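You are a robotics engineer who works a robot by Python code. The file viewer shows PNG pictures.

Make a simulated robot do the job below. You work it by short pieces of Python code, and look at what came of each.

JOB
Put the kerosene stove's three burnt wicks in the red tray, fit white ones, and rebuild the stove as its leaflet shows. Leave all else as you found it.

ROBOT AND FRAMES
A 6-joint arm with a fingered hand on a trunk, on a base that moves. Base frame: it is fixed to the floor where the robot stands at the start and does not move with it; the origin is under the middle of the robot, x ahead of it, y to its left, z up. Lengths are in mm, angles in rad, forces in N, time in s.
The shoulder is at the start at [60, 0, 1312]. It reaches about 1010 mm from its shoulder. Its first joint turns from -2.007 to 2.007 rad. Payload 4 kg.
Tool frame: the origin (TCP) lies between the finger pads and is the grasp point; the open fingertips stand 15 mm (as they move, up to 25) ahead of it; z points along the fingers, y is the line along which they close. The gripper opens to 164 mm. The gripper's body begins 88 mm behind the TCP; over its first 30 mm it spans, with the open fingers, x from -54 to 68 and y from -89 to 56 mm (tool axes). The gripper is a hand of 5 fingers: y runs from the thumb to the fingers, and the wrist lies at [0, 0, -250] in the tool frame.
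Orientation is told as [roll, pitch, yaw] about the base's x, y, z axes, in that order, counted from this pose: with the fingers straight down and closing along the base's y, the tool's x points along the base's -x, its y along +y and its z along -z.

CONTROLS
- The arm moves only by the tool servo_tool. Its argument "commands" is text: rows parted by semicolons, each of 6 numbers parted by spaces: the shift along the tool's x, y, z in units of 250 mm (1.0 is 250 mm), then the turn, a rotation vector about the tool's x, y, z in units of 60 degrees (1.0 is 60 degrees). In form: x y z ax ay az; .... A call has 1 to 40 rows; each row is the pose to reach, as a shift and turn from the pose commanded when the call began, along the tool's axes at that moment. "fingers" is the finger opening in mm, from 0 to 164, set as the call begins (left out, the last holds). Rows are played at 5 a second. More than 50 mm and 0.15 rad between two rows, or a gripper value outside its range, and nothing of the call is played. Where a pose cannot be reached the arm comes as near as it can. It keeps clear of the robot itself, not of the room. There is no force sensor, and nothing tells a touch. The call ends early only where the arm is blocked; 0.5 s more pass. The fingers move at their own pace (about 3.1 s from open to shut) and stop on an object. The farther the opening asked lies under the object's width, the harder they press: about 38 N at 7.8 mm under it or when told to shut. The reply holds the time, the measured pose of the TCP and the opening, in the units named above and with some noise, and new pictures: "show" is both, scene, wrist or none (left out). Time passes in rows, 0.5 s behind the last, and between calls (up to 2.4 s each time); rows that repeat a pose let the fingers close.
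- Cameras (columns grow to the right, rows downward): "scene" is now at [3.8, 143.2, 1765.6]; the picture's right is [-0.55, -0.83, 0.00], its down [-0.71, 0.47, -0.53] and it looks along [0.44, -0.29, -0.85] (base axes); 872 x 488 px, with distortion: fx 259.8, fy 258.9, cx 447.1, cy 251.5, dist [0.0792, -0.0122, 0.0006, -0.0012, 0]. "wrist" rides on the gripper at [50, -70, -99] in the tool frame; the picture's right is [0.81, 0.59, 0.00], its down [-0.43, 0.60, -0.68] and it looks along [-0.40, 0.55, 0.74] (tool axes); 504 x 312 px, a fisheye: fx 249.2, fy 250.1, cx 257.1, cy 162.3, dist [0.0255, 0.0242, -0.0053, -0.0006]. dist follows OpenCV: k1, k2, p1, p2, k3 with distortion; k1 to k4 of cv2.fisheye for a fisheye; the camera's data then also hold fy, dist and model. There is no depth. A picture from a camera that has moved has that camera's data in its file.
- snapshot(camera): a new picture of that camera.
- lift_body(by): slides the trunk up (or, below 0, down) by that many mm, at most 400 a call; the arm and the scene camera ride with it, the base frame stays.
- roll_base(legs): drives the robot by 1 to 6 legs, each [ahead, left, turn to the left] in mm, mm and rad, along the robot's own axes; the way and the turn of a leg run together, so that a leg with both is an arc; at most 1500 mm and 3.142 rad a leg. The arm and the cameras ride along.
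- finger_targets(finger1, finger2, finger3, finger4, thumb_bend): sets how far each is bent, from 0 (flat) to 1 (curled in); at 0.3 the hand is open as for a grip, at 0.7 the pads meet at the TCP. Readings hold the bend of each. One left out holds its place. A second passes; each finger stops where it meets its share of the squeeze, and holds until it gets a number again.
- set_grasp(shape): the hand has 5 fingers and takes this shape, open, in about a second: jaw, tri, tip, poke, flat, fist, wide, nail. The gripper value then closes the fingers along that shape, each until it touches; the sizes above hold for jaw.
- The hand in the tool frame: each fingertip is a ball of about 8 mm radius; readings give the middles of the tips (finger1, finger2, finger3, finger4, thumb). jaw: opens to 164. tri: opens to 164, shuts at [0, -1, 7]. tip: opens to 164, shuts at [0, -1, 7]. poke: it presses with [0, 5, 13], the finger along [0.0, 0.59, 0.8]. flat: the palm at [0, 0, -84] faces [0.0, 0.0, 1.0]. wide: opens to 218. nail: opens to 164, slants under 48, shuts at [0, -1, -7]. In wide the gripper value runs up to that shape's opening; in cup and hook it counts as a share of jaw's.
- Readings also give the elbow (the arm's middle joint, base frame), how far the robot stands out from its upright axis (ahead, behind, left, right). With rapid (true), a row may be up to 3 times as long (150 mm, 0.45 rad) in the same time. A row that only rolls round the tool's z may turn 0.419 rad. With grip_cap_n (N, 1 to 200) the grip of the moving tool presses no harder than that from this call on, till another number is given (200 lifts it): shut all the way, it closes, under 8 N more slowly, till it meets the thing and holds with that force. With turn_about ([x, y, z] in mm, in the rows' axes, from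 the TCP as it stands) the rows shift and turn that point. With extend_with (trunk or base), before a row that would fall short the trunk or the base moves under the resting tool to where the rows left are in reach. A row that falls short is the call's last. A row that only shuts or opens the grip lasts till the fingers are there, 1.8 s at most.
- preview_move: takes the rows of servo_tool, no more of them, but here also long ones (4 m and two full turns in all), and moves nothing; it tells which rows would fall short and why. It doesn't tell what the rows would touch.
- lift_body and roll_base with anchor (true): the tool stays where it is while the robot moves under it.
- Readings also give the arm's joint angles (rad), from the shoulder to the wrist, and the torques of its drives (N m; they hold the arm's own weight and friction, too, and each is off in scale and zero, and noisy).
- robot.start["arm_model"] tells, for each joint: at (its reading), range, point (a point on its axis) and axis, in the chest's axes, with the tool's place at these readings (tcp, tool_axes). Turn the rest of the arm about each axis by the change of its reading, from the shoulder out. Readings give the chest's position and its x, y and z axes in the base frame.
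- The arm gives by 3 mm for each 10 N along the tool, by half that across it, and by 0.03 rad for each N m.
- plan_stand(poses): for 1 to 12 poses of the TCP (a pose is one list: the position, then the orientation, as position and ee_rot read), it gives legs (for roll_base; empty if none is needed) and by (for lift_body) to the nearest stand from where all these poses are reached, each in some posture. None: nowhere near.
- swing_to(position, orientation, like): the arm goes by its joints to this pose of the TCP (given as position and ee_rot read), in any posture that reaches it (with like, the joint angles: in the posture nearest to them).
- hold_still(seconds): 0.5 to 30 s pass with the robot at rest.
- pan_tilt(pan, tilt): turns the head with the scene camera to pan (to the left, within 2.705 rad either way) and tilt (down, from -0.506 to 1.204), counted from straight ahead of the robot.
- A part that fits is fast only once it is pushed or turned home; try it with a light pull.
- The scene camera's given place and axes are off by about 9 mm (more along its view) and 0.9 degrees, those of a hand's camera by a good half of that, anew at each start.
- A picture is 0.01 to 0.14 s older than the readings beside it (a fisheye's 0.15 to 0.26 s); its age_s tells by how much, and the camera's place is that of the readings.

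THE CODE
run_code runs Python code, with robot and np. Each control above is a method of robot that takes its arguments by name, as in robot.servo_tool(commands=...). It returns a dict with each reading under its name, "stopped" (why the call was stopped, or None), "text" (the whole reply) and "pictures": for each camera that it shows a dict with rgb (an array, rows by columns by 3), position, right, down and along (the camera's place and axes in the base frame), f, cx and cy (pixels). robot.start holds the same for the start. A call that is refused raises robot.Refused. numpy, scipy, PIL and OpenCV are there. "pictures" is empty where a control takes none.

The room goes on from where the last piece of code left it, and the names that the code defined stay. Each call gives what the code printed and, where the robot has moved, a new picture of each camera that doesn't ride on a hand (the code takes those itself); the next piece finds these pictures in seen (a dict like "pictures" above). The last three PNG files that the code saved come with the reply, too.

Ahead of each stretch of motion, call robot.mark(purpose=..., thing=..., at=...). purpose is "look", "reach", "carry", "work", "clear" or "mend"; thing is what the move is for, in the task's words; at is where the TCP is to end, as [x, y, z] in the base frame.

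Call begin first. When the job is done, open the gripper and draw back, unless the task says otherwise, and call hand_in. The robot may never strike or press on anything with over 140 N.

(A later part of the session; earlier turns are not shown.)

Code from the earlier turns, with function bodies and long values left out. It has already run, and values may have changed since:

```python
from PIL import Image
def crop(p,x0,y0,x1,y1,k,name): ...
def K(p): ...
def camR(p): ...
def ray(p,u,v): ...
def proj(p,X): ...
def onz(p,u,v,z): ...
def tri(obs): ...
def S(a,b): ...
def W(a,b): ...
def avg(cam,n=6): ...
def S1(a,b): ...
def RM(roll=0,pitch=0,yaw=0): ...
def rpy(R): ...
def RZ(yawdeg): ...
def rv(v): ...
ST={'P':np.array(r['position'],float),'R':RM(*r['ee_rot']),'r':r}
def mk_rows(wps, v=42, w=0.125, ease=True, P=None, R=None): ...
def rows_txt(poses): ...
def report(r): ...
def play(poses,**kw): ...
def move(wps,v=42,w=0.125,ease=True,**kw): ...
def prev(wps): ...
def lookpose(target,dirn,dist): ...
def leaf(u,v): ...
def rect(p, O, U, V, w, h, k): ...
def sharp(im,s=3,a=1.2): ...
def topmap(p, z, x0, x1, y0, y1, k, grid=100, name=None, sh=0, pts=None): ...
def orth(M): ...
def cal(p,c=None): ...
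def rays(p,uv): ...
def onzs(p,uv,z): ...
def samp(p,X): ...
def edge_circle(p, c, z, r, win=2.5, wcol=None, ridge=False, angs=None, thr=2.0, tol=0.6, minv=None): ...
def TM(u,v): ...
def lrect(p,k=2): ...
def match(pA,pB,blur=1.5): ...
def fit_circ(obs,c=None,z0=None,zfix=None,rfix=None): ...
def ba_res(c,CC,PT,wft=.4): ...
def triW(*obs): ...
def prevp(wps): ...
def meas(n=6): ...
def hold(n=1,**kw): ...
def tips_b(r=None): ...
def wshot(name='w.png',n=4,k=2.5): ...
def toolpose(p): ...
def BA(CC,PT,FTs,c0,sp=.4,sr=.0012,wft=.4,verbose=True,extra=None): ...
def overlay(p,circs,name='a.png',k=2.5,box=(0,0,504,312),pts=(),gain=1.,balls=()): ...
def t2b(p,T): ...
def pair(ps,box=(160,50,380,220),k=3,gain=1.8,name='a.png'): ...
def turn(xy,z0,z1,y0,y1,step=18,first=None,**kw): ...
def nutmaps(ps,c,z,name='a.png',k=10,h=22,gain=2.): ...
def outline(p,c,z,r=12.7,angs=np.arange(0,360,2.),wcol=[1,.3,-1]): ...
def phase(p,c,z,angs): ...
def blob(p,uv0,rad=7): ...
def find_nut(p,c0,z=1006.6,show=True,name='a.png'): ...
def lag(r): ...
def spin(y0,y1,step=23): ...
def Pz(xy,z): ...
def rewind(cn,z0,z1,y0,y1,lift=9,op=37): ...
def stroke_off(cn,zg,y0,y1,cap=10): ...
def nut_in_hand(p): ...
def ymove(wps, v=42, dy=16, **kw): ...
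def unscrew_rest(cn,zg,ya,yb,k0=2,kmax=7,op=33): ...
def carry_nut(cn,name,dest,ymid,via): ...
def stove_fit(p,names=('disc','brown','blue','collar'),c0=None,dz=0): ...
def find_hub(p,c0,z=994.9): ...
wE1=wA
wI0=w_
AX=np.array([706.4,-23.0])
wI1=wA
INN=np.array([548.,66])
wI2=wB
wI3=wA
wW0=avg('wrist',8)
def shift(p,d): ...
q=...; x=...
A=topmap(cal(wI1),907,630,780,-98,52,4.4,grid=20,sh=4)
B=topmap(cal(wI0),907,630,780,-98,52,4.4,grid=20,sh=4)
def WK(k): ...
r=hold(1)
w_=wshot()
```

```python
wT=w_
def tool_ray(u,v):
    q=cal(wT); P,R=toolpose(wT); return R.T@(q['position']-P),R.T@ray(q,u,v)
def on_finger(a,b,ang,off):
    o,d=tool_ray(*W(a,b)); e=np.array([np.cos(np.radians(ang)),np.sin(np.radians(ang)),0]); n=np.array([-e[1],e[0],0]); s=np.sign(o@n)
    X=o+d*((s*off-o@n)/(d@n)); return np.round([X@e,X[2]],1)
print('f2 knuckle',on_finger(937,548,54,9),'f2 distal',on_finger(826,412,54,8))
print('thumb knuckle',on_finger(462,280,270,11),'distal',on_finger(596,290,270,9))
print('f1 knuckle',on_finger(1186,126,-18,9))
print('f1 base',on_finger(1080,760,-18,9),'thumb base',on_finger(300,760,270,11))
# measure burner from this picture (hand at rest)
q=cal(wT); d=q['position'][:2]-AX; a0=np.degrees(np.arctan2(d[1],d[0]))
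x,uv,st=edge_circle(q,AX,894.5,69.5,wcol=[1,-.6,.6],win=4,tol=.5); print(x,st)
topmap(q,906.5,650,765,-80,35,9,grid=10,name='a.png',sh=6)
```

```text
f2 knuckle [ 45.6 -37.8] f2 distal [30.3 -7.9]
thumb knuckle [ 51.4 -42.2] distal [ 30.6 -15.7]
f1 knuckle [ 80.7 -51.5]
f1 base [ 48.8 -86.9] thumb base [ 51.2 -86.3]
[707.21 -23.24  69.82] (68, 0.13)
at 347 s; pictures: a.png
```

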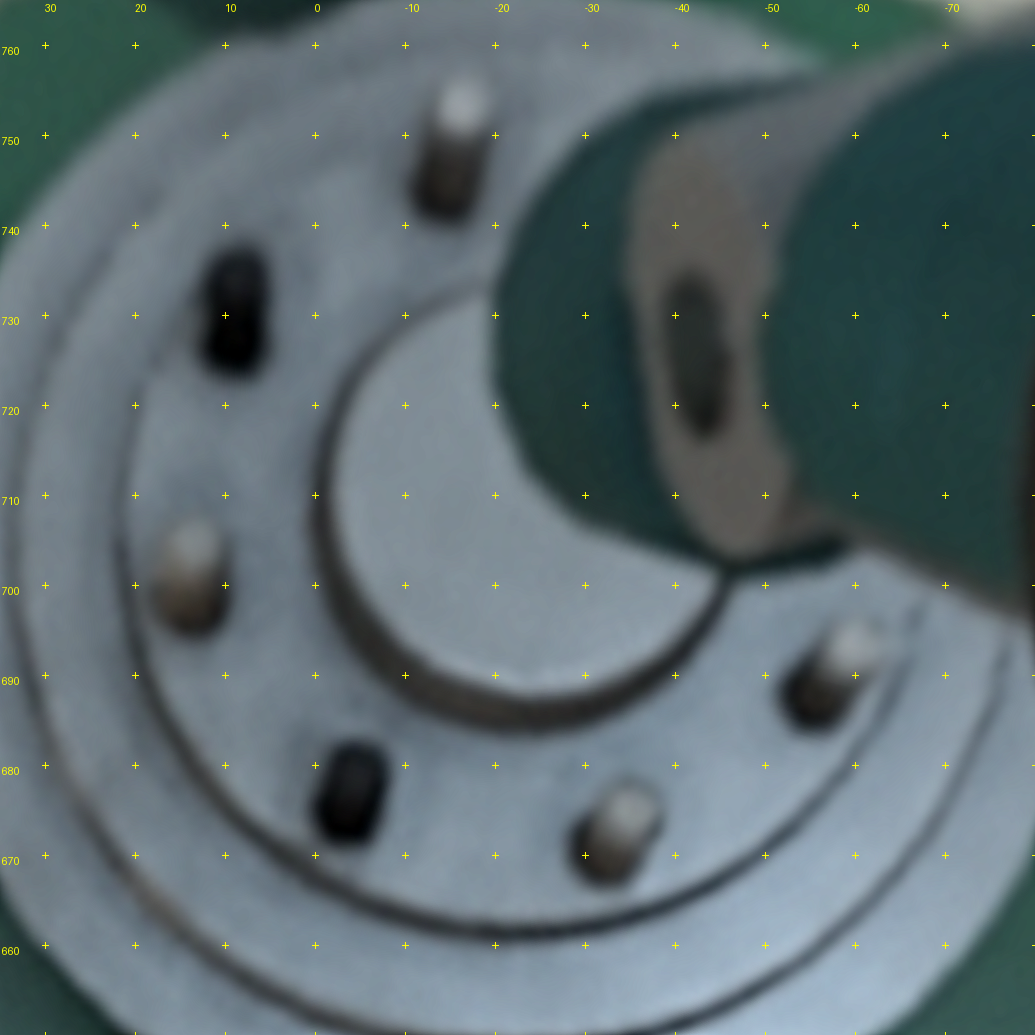

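```python
AX=np.array([706.6,-23.0]); ZB=906.5
def WK(k): a=np.radians(13.9+45*k); return AX+38*np.array([np.cos(a),np.sin(a)])
c3=WK(3); print(c3)
robot.mark(purpose="reach",thing="burnt wick 1",at=[*c3,922])
r=ymove([(Pz(c3,1028),-13),(Pz(c3,955),-13,25),(Pz(c3,944),-13,8),(Pz(c3,942),-13,2)],fingers=14,ease=False); lag(r)
w_=avg('wrist',6); print(toolpose(w_)[0])
def wickview(p,c,zt=919.5,name='a.png',box=(215,70,310,175),k=9,gain=1.6,r_=None,extra=()):
    overlay(cal(p),[(c,ZB,3.6),(c,zt,3.3)]+list(extra),k=k,box=box,gain=gain,name=name,balls=t2b(p,(r_ or ST['r'])['fingertips'])[[1,2,4]])
wickview(w_,c3)
overlay(cal(w_),[(AX,894.5,69.5),(AX,915,23.5)],gain=1.4,name='w.png')
```

```text
[674.06  -3.37]
t 348.8 pos [673.6  -3.5 941.8] rpy [ -0.1   0.1 -13.3] err [-0.5 -0.1 -0.2] [-0.   0.1 -0.3] open 14.0 stop None
   q [-0.504, 0.618, 0.0, 2.285, 0.005, 0.239, -0.656] tau [-0.21, -18.14, -0.03, -3.38, 0.13, -0.1, 0.09]
   lag [ 0.  2. -1. -0. -2.] R [118.7  14.1  15.6 119.1  14.9] z [-10.8   6.1   8.2 -10.6   6. ]
[673.05  -3.77 941.39]
at 349 s; pictures: scene, a.png, w.png
```

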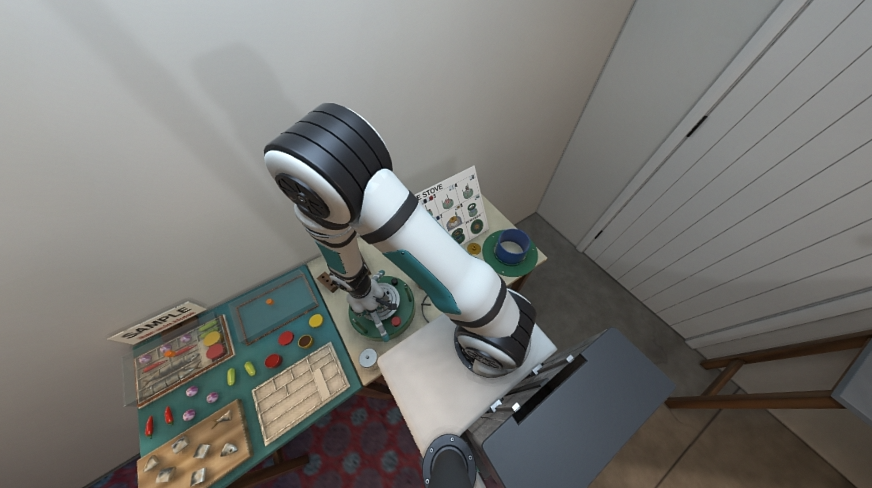

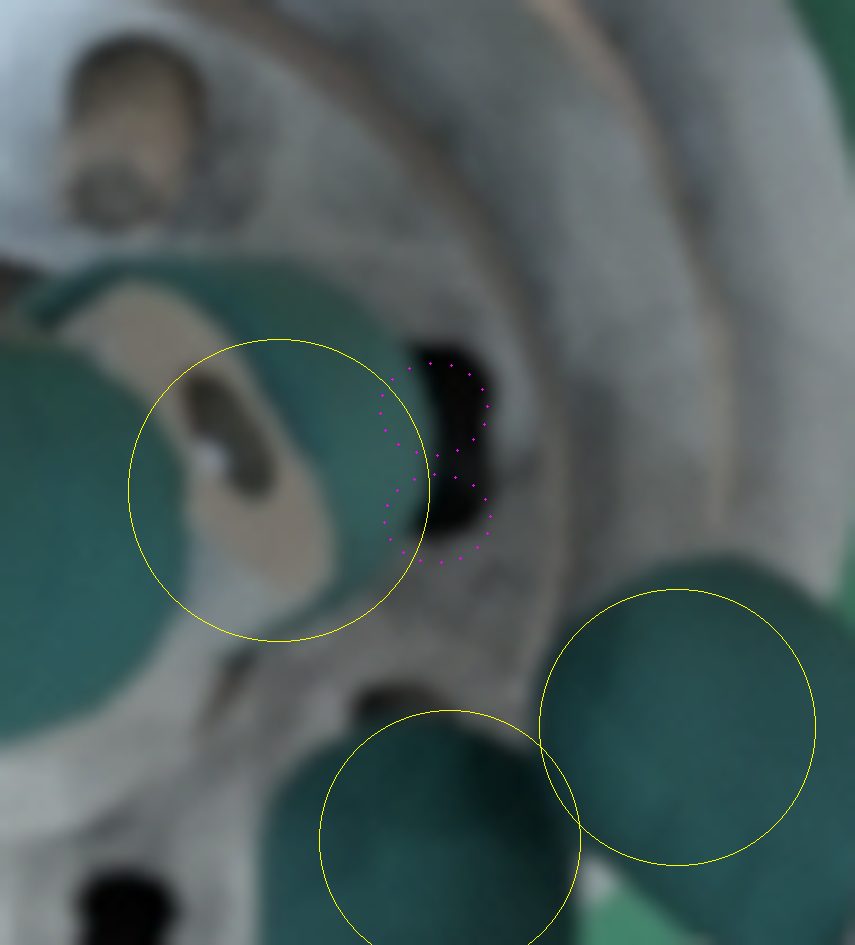

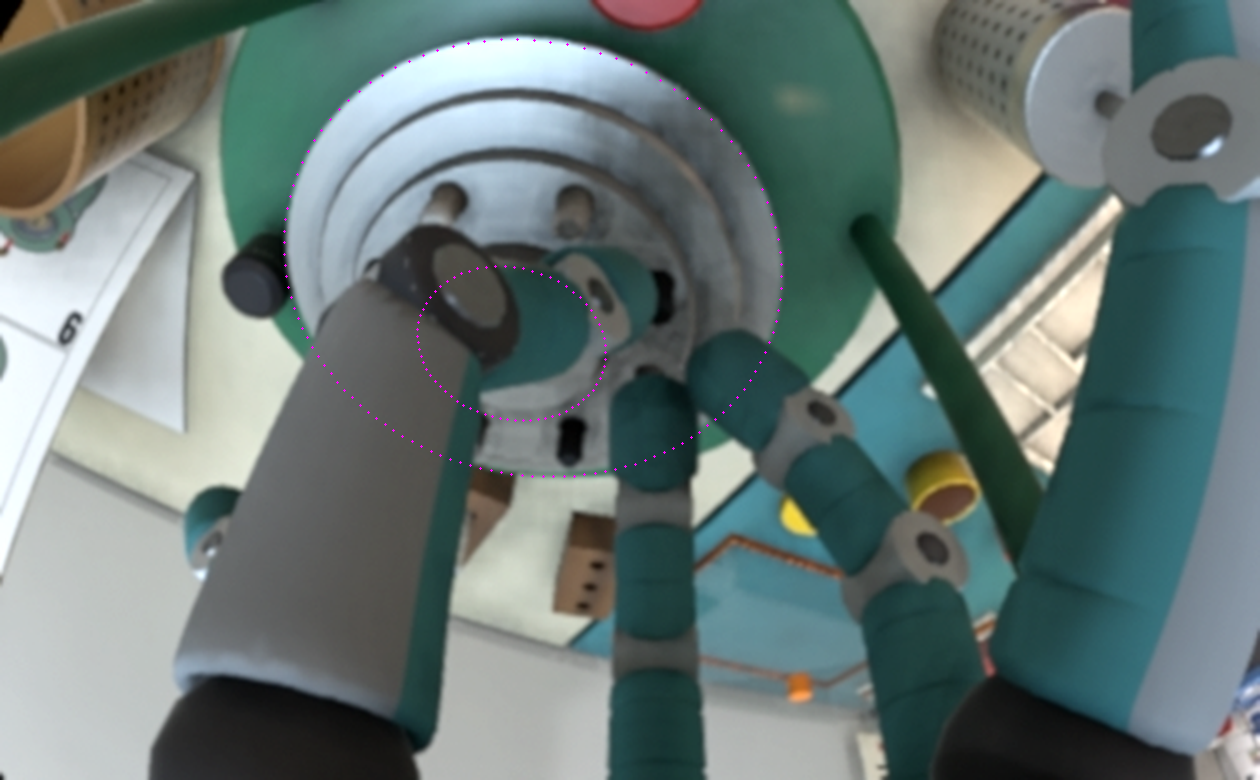

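```python
c3=c3+.7*np.array([np.cos(np.radians(221)),np.sin(np.radians(221))])
r=ymove([(Pz(c3,928),None,7),(Pz(c3,922.3),None,3)],ease=False); lag(r)
wA=avg('wrist',4); print(toolpose(wA)[0])
r=hold(2,fingers=0,grip_cap_n=10); lag(r)
wB=avg('wrist',4); print(toolpose(wB)[0])
pair([wA,wB],box=(215,70,310,185),k=7,gain=1.8)
```

```text
t 350.1 pos [674.1  -2.8 923.5] rpy [  0.1   0.  -13.3] err [0.6 1.  1.2] [ 0.1 -0.  -0.3] open 14.1 stop None
   q [-0.504, 0.675, 0.0, 2.267, 0.005, 0.199, -0.656] tau [-0.02, -16.82, -0.09, -3.29, 0.05, -0.46, 0.16]
   lag [ 0.  2. -3. -0.  2.] R [118.7  14.1  12.6 119.1  13.2] z [-10.8   6.1   5.  -10.6   6.7]
[672.97  -3.85 923.31]
t 351.7 pos [674.   -1.9 923.3] rpy [  0.1   0.2 -13.2] err [0.5 1.9 1. ] [ 0.2  0.1 -0.2] open 5.7 stop None
   q [-0.503, 0.675, 0.0, 2.265, 0.017, 0.199, -0.67] tau [1.25, -16.86, 0.13, -2.71, 0.13, 0.16, 0.06]
   lag [-0.  0. -2. -0.  2.] R [104.8  11.7   8.5 104.9   9.1] z [-0.1  6.8  6.3 -1.   5.8]
[673.69  -2.34 923.06]
at 352 s; pictures: scene, a.png
```

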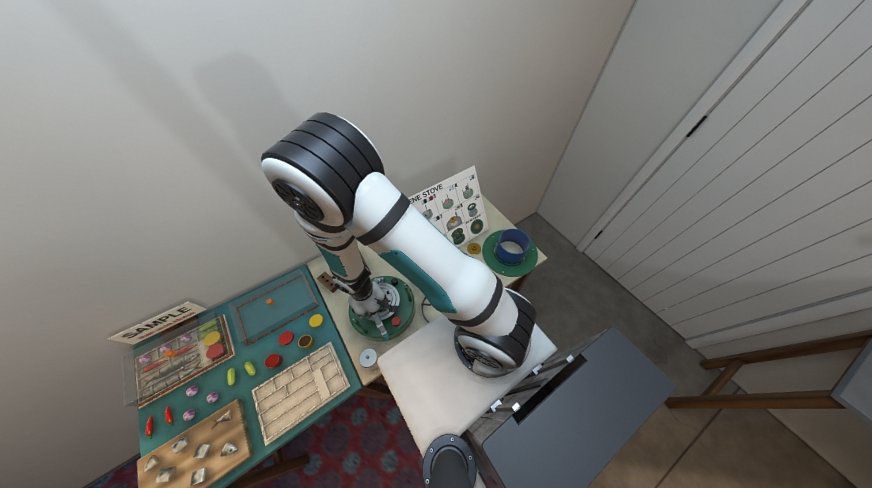

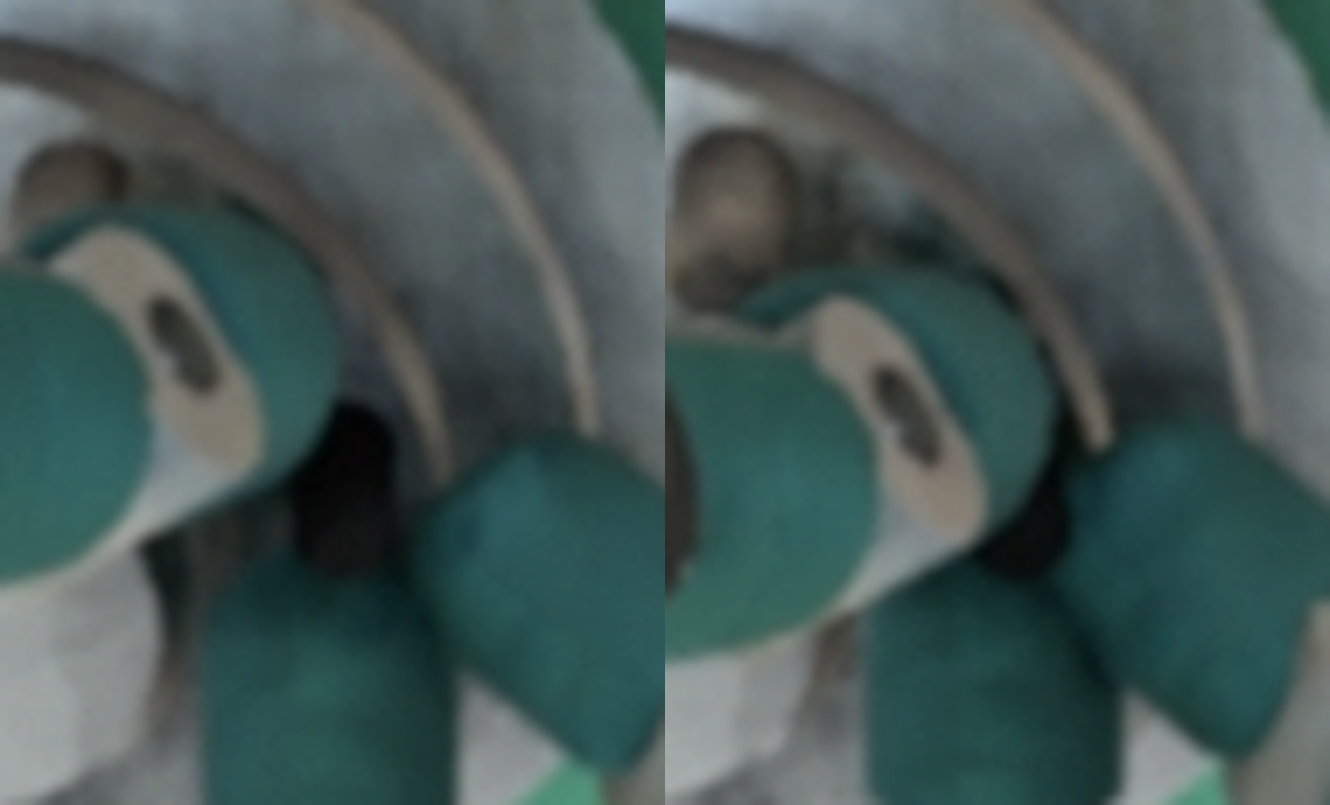

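```python
robot.mark(purpose="carry",thing="burnt wick 1",at=[722,-367,860])
r=ymove([(Pz(c3,930),None,2),(Pz(c3,945),None,4)],ease=False); lag(r)
wC=avg('wrist',4); print(toolpose(wC)[0])
pair([wB,wC],box=(215,70,310,185),k=7,gain=1.8)
```

```text
t 353.8 pos [674.   -2.4 946. ] rpy [ -0.1   0.1 -13.3] err [0.5 1.4 1. ] [-0.   0.1 -0.3] open 5.1 stop None
   q [-0.504, 0.607, 0.0, 2.288, 0.005, 0.246, -0.656] tau [0.37, -16.92, 0.3, -3.96, 0.25, 0.05, 0.09]
   lag [ 0.  0. -2.  0.  2.] R [94.2 11.7  8.5 93.6  9.1] z [5.1 6.8 6.3 5.1 5.8]
[672.49  -3.42 945.46]
at 354 s; pictures: scene, a.png
```

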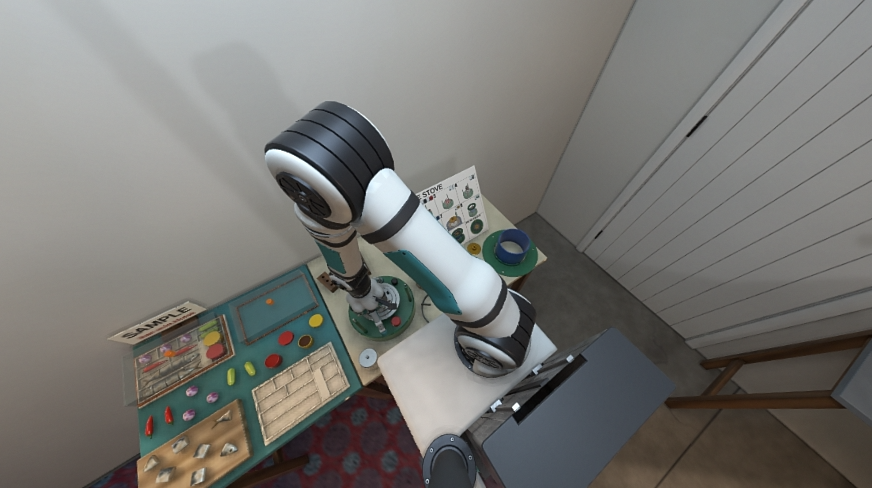

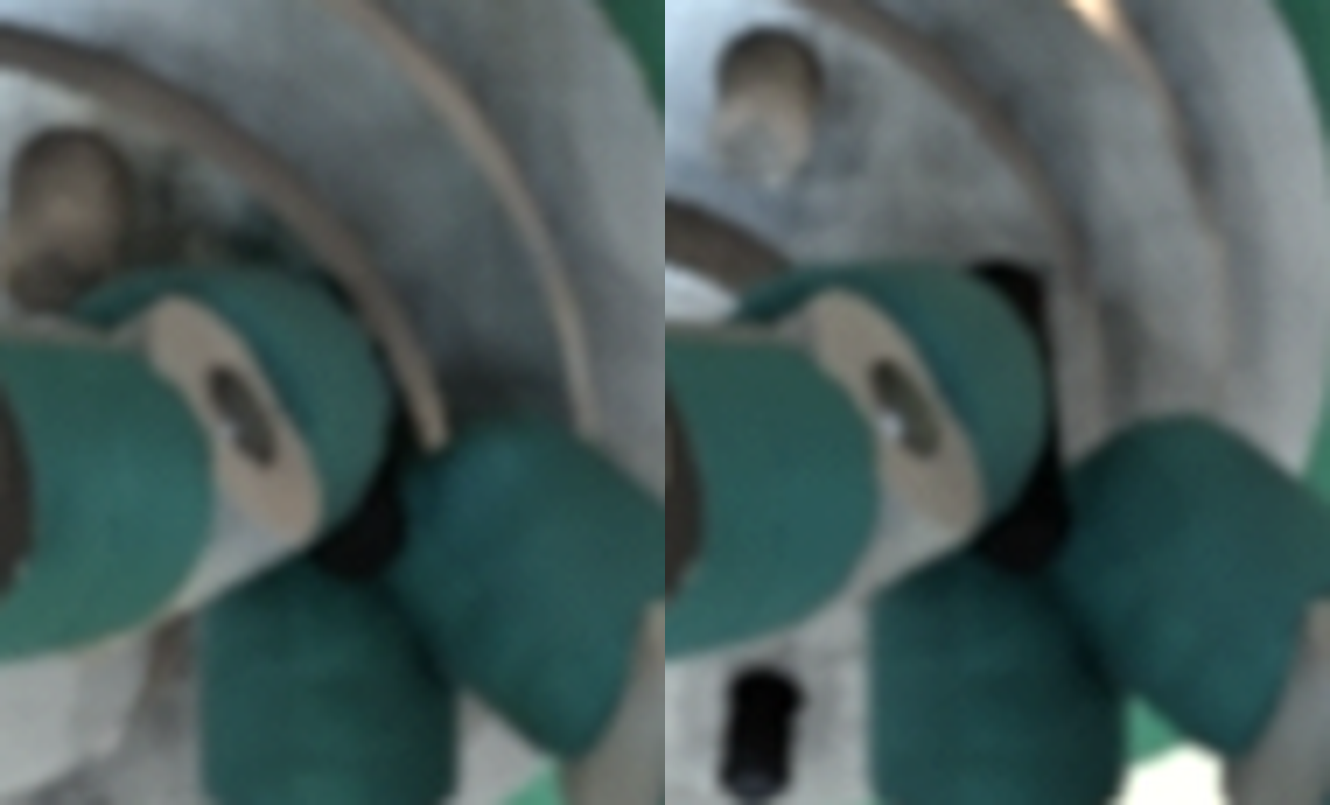

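```python
r=ymove([(Pz(c3,975),None,7),(Pz(c3,992),None,7),(Pz(c3,994),None,2)],ease=False); lag(r)
wD=avg('wrist',6); print(toolpose(wD)[0])
P_=toolpose(wD)[0]
overlay(cal(wD),[(P_[:2],P_[2]-z,3.3) for z in (3,43,53,63)]+[(WK(3),ZB,4)],k=8,box=(205,40,320,165),gain=1.5)
```

```text
t 355.6 pos [673.4  -2.7 994.5] rpy [ -0.1   0.1 -13.3] err [-0.1  1.1  0.5] [-0.   0.1 -0.3] open 5.1 stop None
   q [-0.504, 0.461, 0.0, 2.325, 0.003, 0.358, -0.654] tau [0.81, -15.49, 0.15, -5.17, 0.17, 0.04, 0.07]
   lag [ 0.  0. -2.  0.  2.] R [94.2 11.7  8.5 93.6  9.1] z [5.1 6.8 6.3 5.1 5.8]
[673.45  -4.42 993.88]
at 356 s; pictures: scene, a.png
```

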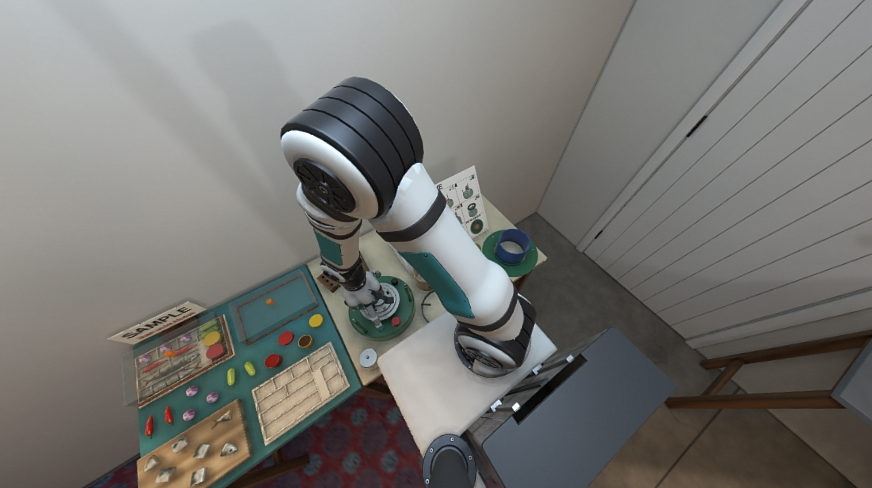

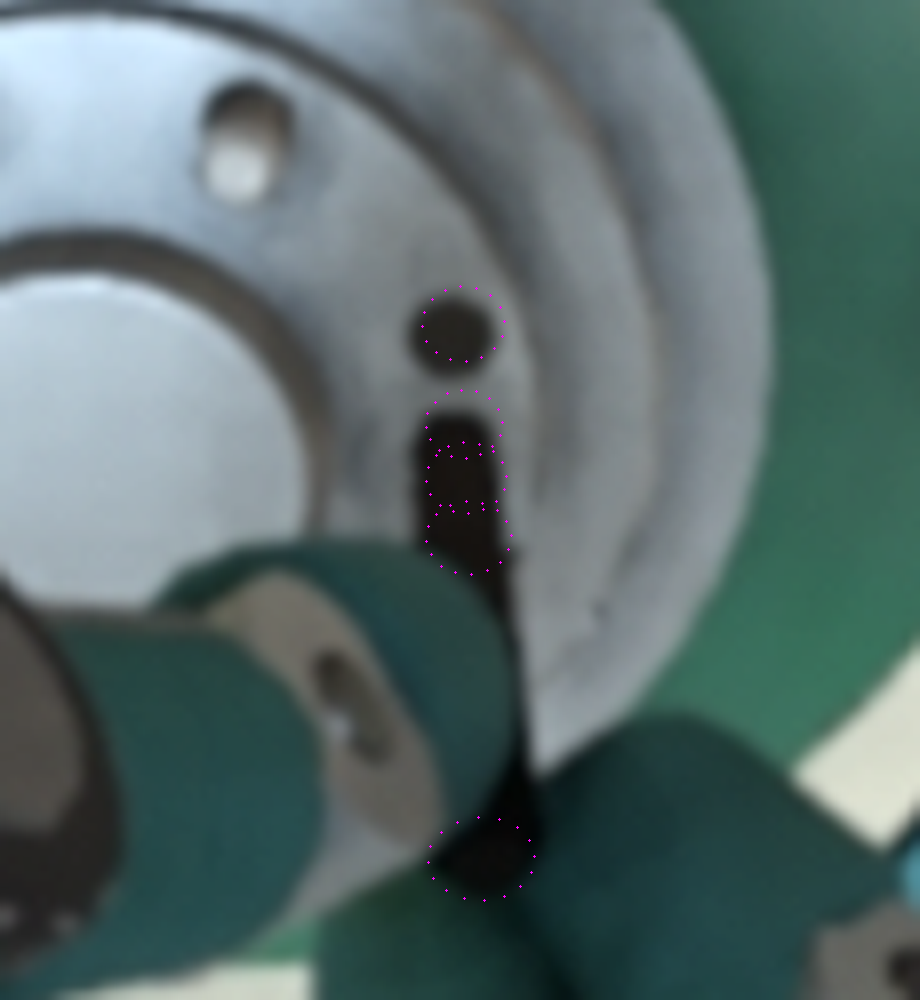

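```python
HOLE={3:onz(cal(wD),205+452/8-.5,40+335/8-.5,ZB)[:2]}; print(HOLE,WK(3))
TC=np.array([722.,-367]); tl=np.array([np.cos(np.radians(-69)),np.sin(np.radians(-69))]); ts=np.array([-tl[1],tl[0]])
def lean(yaw,head,deg):
    h=np.radians(head); ax=np.array([-np.sin(h),np.cos(h),0]); return rv(ax*np.radians(deg))@RZ(yaw)
def tray_pose(off,yaw=21,deg=35,L=60):
    R=lean(yaw,-69,deg); end=Pz(TC-tl*27+ts*off,805.5); return end-R[:,2]*L,R
Pt,Rt2=tray_pose(0); print(Pt,Rt2[:,2])
wps=[(Pz(c3,1036),RZ(-10),22),([722,-140,1040],RZ(2),36),([718,-320,960],lean(15,-69,22),36),(Pt+[0,0,35],Rt2,30),(Pt,Rt2,12)]
prev(wps)
r=move(wps); lag(r); ST['yaw']=21
wA=wshot()
```

```text
{3: array([675.66,  -3.45])} [674.06  -3.37]
[ 724.66 -373.92  854.65] [-0.21  0.54 -0.82]
every row is in reach
fingertips at the last pose, as now bent (base frame): [[648.0, -426.0, 835.0], [714.0, -366.0, 855.0], [726.0, -364.0, 854.0], [815.0, -362.0, 835.0], [726.0, -378.0, 845.0]]
t 359.9 pos [ 724.1 -376.6  855.5] rpy [35.   0.1 20.7] err [-0.6 -2.7  0.9] [-0.1  0.1 -0.3] open 5.4 stop None
   q [0.792, 1.084, 0.0, 1.799, 0.449, 0.833, -2.943] tau [-0.4, -22.07, 0.14, -3.37, 0.21, 0.59, 0.13]
   lag [-0.  7. -2.  0.  2.] R [93.6 10.8  8.5 93.6  9.1] z [5.6 6.9 6.3 5.1 5.8]
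at 360 s; pictures: scene, w.png
```

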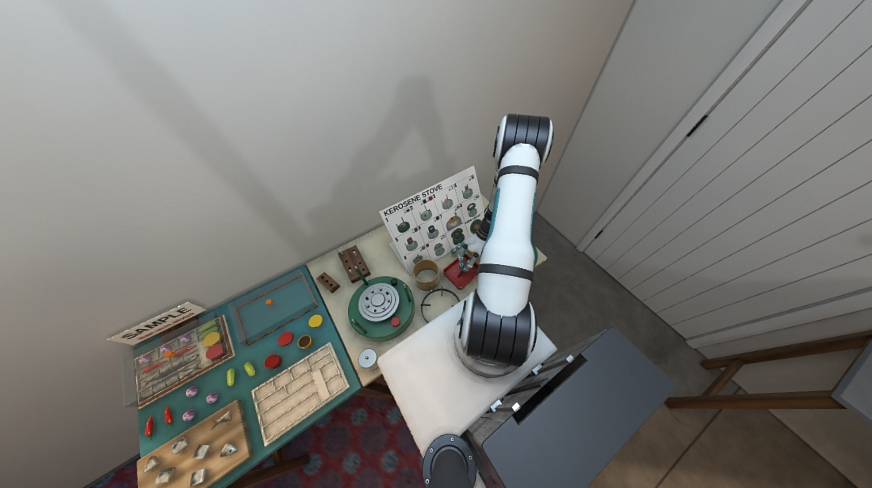

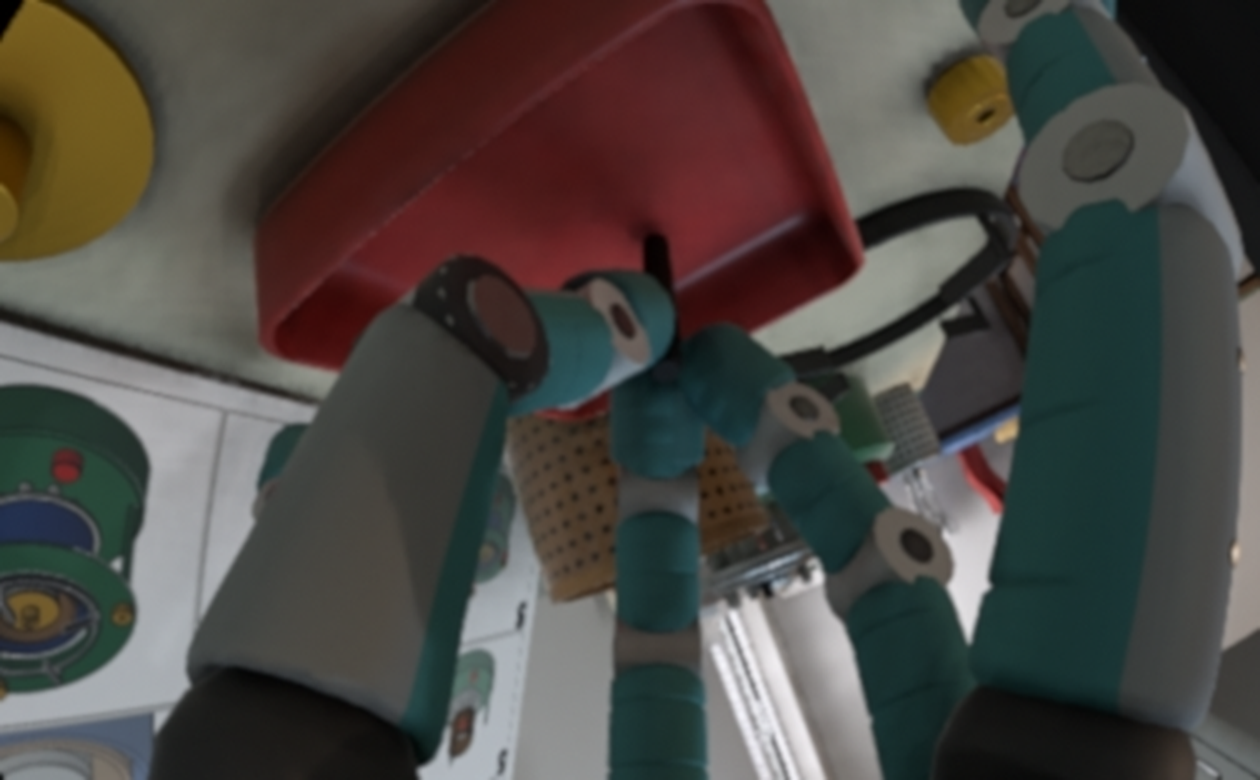

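```python
def drop_wick():
    P,R=ST['P'].copy(),ST['R'].copy()
    r=play([(P,R)]*2+[(P-R[:,2]*d,R) for d in (4,14,30)],fingers=24); lag(r); return r
robot.mark(purpose="clear",thing="burnt wick 1",at=list(Pt-Rt2[:,2]*30))
r=drop_wick()
wA=wshot('b.png')
c1=WK(1)+np.array([.5,0])
robot.mark(purpose="reach",thing="burnt wick 2",at=[*c1,922])
r=move([([722,-330,975],lean(22,-69,20),36),([728,-150,1042],RZ(34),38),(Pz(c1,1040),RZ(41),38),(Pz(c1,1020),RZ(41),22),(Pz(c1,955),RZ(41),25),(Pz(c1,943),RZ(41),6)],fingers=13); ST['yaw']=41; lag(r)
w_=avg('wrist',6); print(toolpose(w_)[0])
wickview(w_,c1,zt=919)
overlay(cal(w_),[(AX,894.5,69.5),(AX,915,23.5)]+[(WK(k),ZB,3.6) for k in range(8)],gain=1.4,name='w.png')
```

```text
t 362.9 pos [ 732.4 -390.   879.8] rpy [34.8  0.1 20.9] err [ 1.6 -0.   0.6] [-0.2  0.  -0.1] open 23.6 stop None
   q [0.806, 1.035, 0.0, 1.792, 0.417, 0.885, -2.916] tau [-0.02, -23.54, -0.01, -3.95, 0.29, 0.6, 0.15]
   lag [ 0. -1. -3. -0.  1.] R [118.8  19.3  19.3 118.8  19.8] z [-10.5   6.8   6.6 -10.9   7.6]
t 367.9 pos [727.6   9.7 943.5] rpy [-0.2  0.2 40.9] err [0.9 0.2 0.5] [-0.2  0.  -0.1] open 12.4 stop None
   q [-0.45, 0.672, 0.0, 2.138, -0.009, 0.332, -1.642] tau [0.43, -19.92, 0.25, -5.05, 0.22, -0.17, 0.05]
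   lag [ 0. -0. -2. -0.  0.] R [118.8  14.2  14.6 118.8  13.7] z [ -9.8   6.8   7.2 -10.9   7.6]
[726.22  10.18 942.77]
at 368 s; pictures: scene, b.png, a.png, w.png
```

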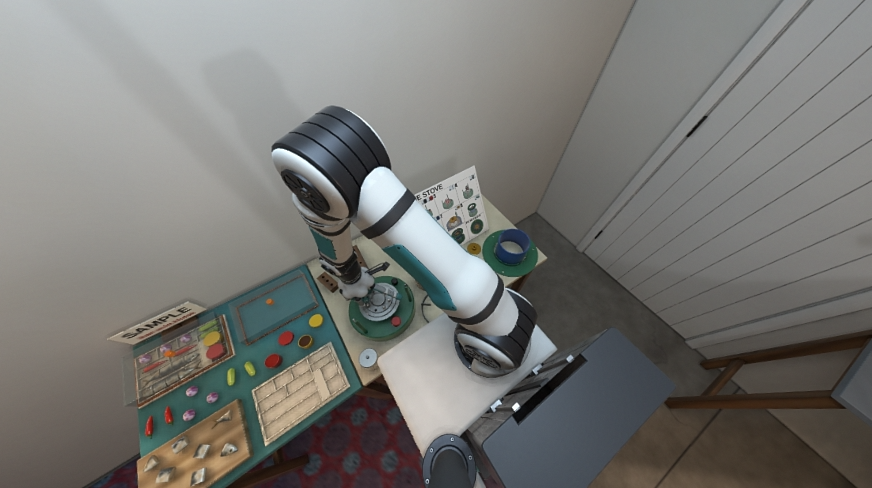

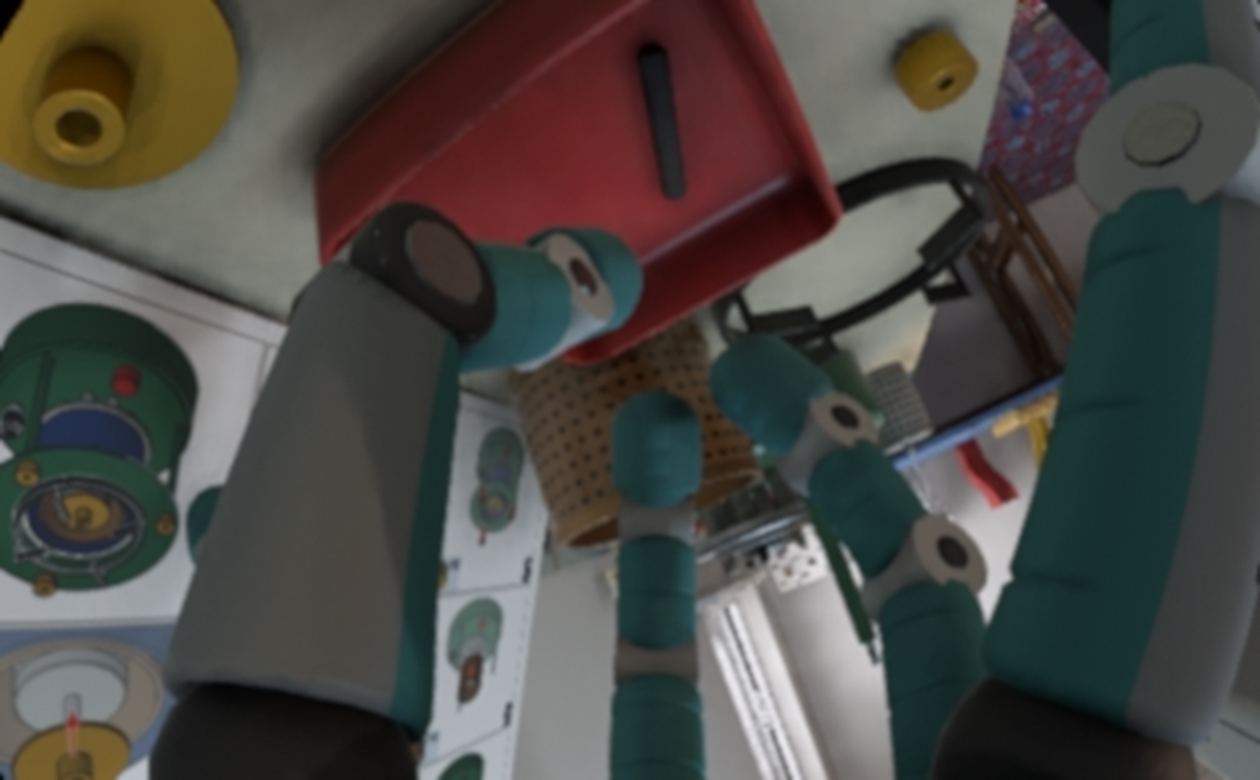

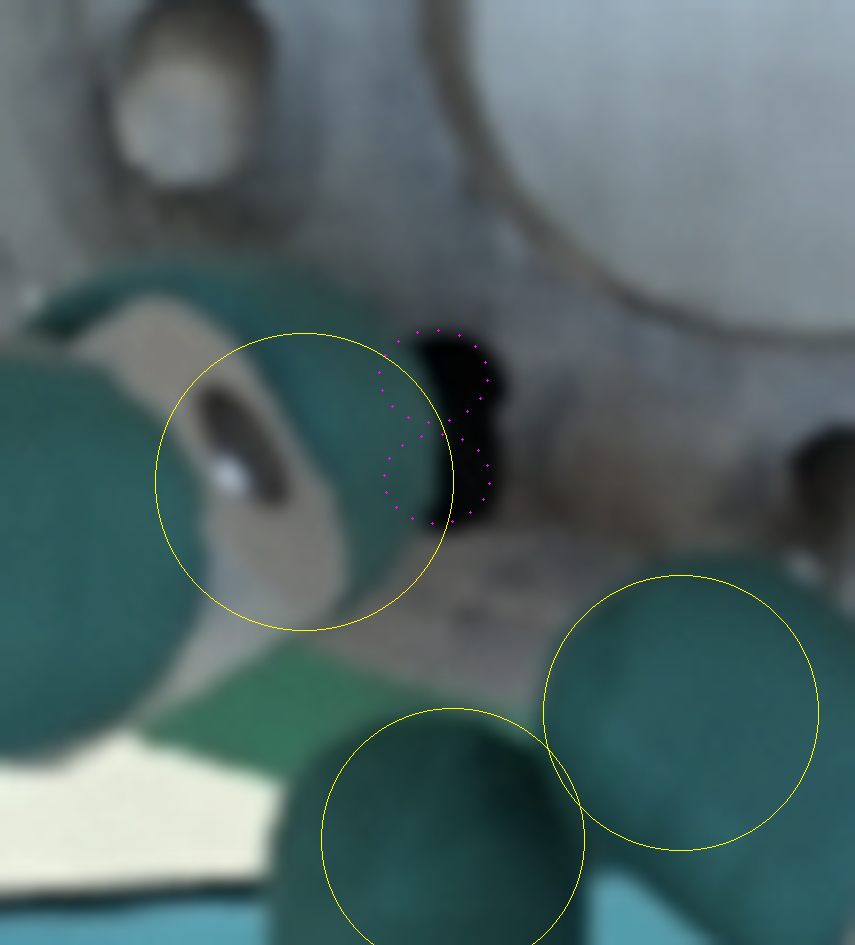

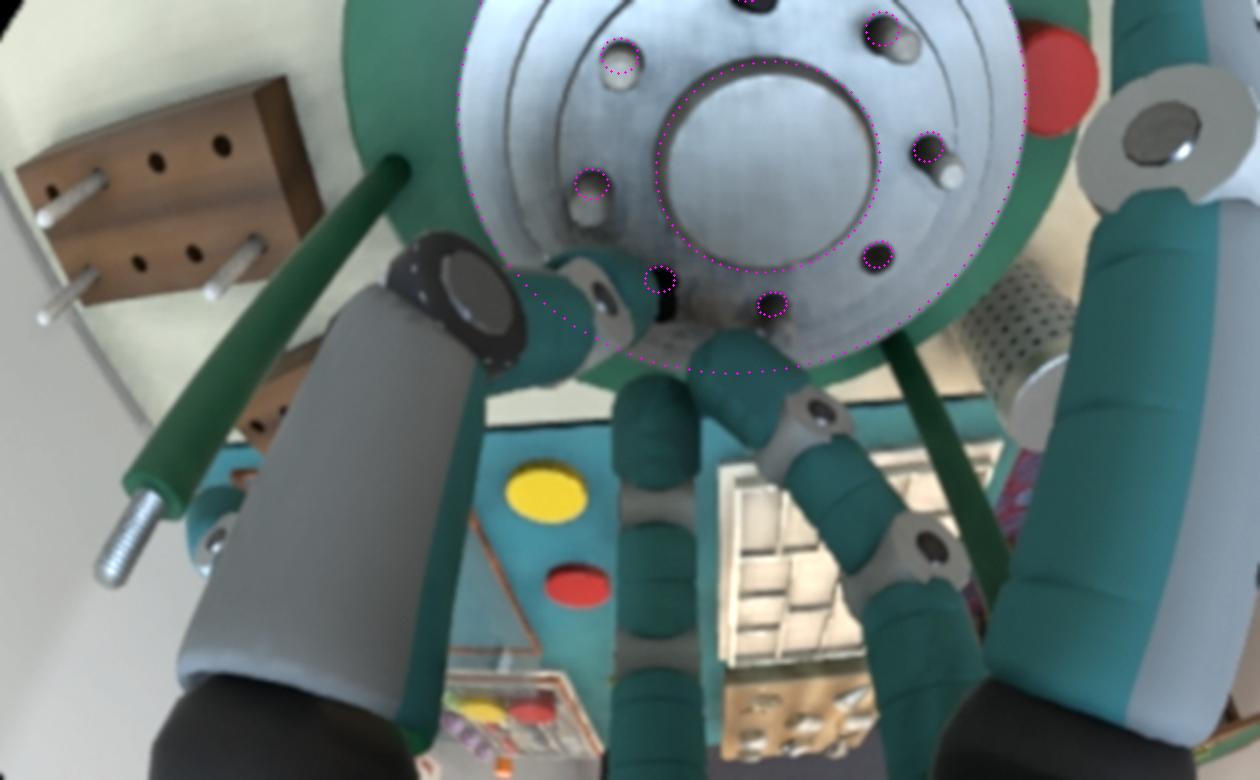

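```python
wRack0=w_
c1=np.array([726.0,9.4])
r=ymove([(Pz(c1,928),None,7),(Pz(c1,922.3),None,3)],ease=False); lag(r)
wA=avg('wrist',4); print(toolpose(wA)[0]); wRack1=wA
r=hold(2,fingers=0,grip_cap_n=10); lag(r)
robot.mark(purpose="carry",thing="burnt wick 2",at=[735,-370,855])
r=ymove([(Pz(c1,930),None,2.5),(Pz(c1,945),None,5),(Pz(c1,992),None,9),(Pz(c1,994),None,2)],ease=False); lag(r)
wD=avg('wrist',6); P_=toolpose(wD)[0]; print(P_); wRack2=wD
overlay(cal(wD),[(P_[:2],P_[2]-z,3.3) for z in (3,59)]+[(WK(1),ZB,4),(WK(3),ZB,4)],k=6,box=(205,20,360,165),gain=1.5)
```

```text
t 369.2 pos [727.6   9.  924.1] rpy [-0.2  0.2 40.9] err [ 1.6 -0.4  1.8] [-0.2  0.  -0.1] open 11.9 stop None
   q [-0.449, 0.726, 0.0, 2.119, -0.007, 0.298, -1.646] tau [0.1, -17.79, 0.2, -3.47, 0.17, 0.09, 0.04]
   lag [ 0.  2. -2. -0.  0.] R [118.8  12.6  14.6 118.8  13.7] z [ -9.8   6.3   7.2 -10.9   7.6]
[726.8    8.14 923.06]
t 370.4 pos [727.2   9.5 923.9] rpy [-0.1  0.1 40.9] err [1.2 0.1 1.6] [-0.1  0.  -0.1] open 4.4 stop None
   q [-0.449, 0.724, 0.0, 2.121, -0.002, 0.293, -1.649] tau [1.31, -18.59, -0.03, -2.83, -0.05, 0.12, 0.04]
   lag [-0. -4.  1.  0. -1.] R [111.5  10.2  10.1 111.6   8.7] z [-5.   6.2  7.8 -4.9  5.3]
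t 373.6 pos [726.2   9.4 993.9] rpy [-0.2  0.2 40.9] err [ 0.2  0.  -0.1] [-0.2  0.  -0.1] open 4.0 stop None
   q [-0.452, 0.534, 0.0, 2.175, -0.007, 0.433, -1.642] tau [-0.38, -17.43, -0.16, -5.6, 0.1, 0.0, 0.05]
   lag [-0. -4. -0. -0. -1.] R [99.4 10.2 10.2 93.5  8.7] z [2.7 6.2 6.8 4.5 5.3]
[725.31   9.76 993.56]
at 374 s; pictures: scene, a.png
```

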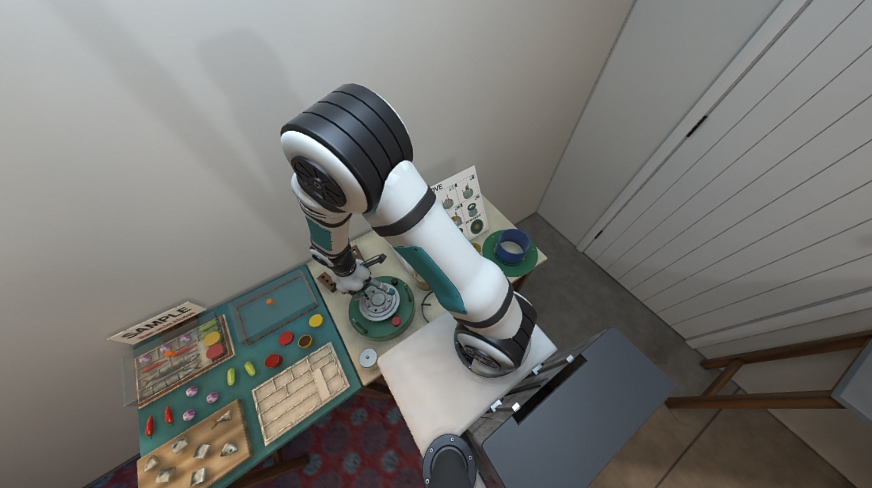

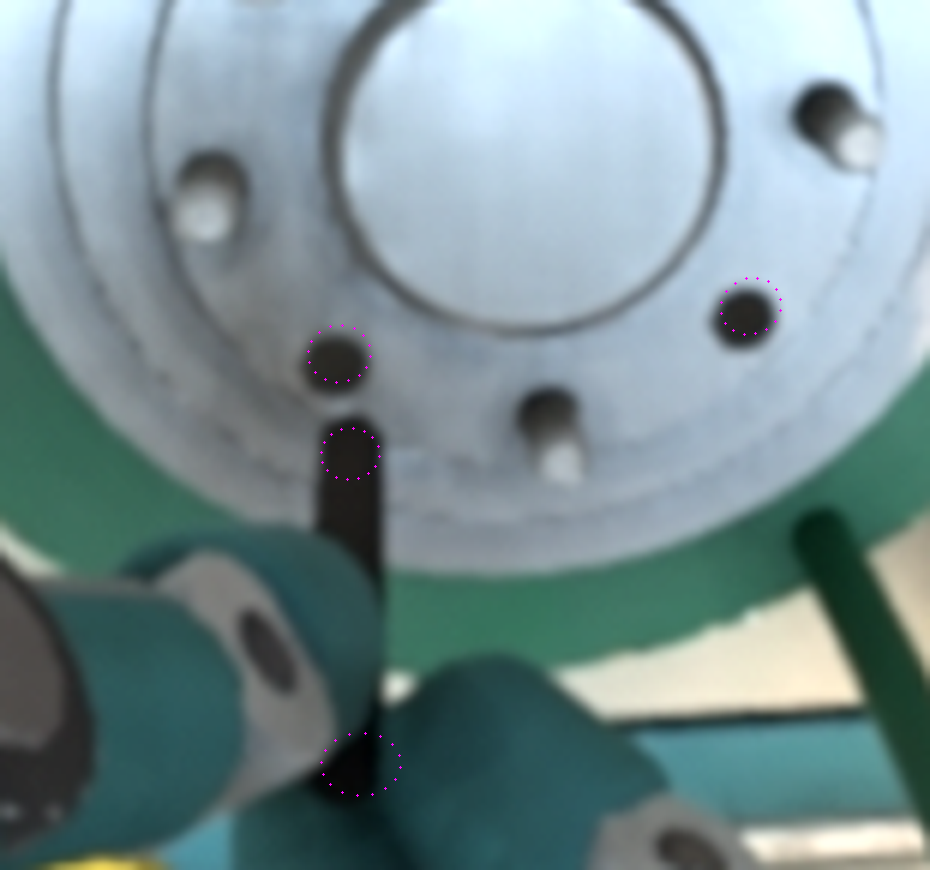

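```python
Pt,Rt2=tray_pose(6,yaw=17,L=61)
r=move([(Pz(c1,1036),RZ(41),22),([728,-140,1040],RZ(30),36),([722,-320,960],lean(18,-69,22),36),(Pt+[0,0,35],Rt2,30),(Pt,Rt2,12)]); lag(r)
robot.mark(purpose="clear",thing="burnt wick 2",at=list(Pt-Rt2[:,2]*30))
r=drop_wick()
wA=wshot('b.png')
c6=WK(6)+np.array([.3,0])
robot.mark(purpose="reach",thing="burnt wick 3",at=[*c6,922])
r=move([([722,-330,975],lean(0,-69,20),36),([724,-170,1042],RZ(-45),38),(Pz(c6,1040),RZ(-79),38),(Pz(c6,1020),RZ(-79),22),(Pz(c6,955),RZ(-79),25),(Pz(c6,943),RZ(-79),6)],fingers=13,w=.14); ST['yaw']=-79; lag(r)
w_=avg('wrist',6); print(toolpose(w_)[0])
wickview(w_,c6,zt=919)
overlay(cal(w_),[(AX,894.5,69.5),(AX,915,23.5)]+[(WK(k),ZB,3.6) for k in range(8)],gain=1.4,name='w.png')
```

```text
t 378.4 pos [ 730.4 -373.1  856.2] rpy [34.8  2.3 17.7] err [-0.1 -0.8  0.7] [-0.1 -0.  -0. ] open 4.6 stop None
   q [0.778, 1.086, 0.0, 1.789, 0.457, 0.838, -2.869] tau [-0.29, -21.96, 0.08, -3.52, 0.17, 0.7, 0.16]
   lag [-0. -4. 10. -0. -1.] R [99.4 10.2 11.  93.5  8.7] z [2.7 6.2 8.  4.5 5.3]
t 380.8 pos [ 735.6 -388.7  880.6] rpy [34.7  2.2 17.6] err [-1.  -0.3  0.6] [-0.2 -0.2 -0.1] open 22.8 stop None
   q [0.801, 1.035, 0.0, 1.787, 0.422, 0.887, -2.847] tau [-0.75, -22.28, 0.3, -3.84, 0.19, 0.73, 0.1]
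   lag [ 0. -1.  1.  1. -3.] R [118.1  19.9  19.7 115.6  20.2] z [-10.1   6.9   7.2  -7.8   7.1]
t 386.1 pos [716.4 -57.8 942. ] rpy [ -0.1  -0.1 -79.1] err [ 0.4  2.1 -1. ] [-0.1  0.1 -0.1] open 13.1 stop None
   q [-0.318, 0.618, 0.0, 2.274, 0.002, 0.25, 0.309] tau [0.34, -18.13, -0.12, -3.4, 0.11, -0.15, 0.07]
   lag [ 0.  1. -3. -0.  1.] R [117.8  13.9  14.8 115.   14.4] z [-10.8   6.7   7.3  -6.2   5.8]
[716.   -57.55 942.3 ]
at 386 s; pictures: scene, b.png, a.png, w.png
```

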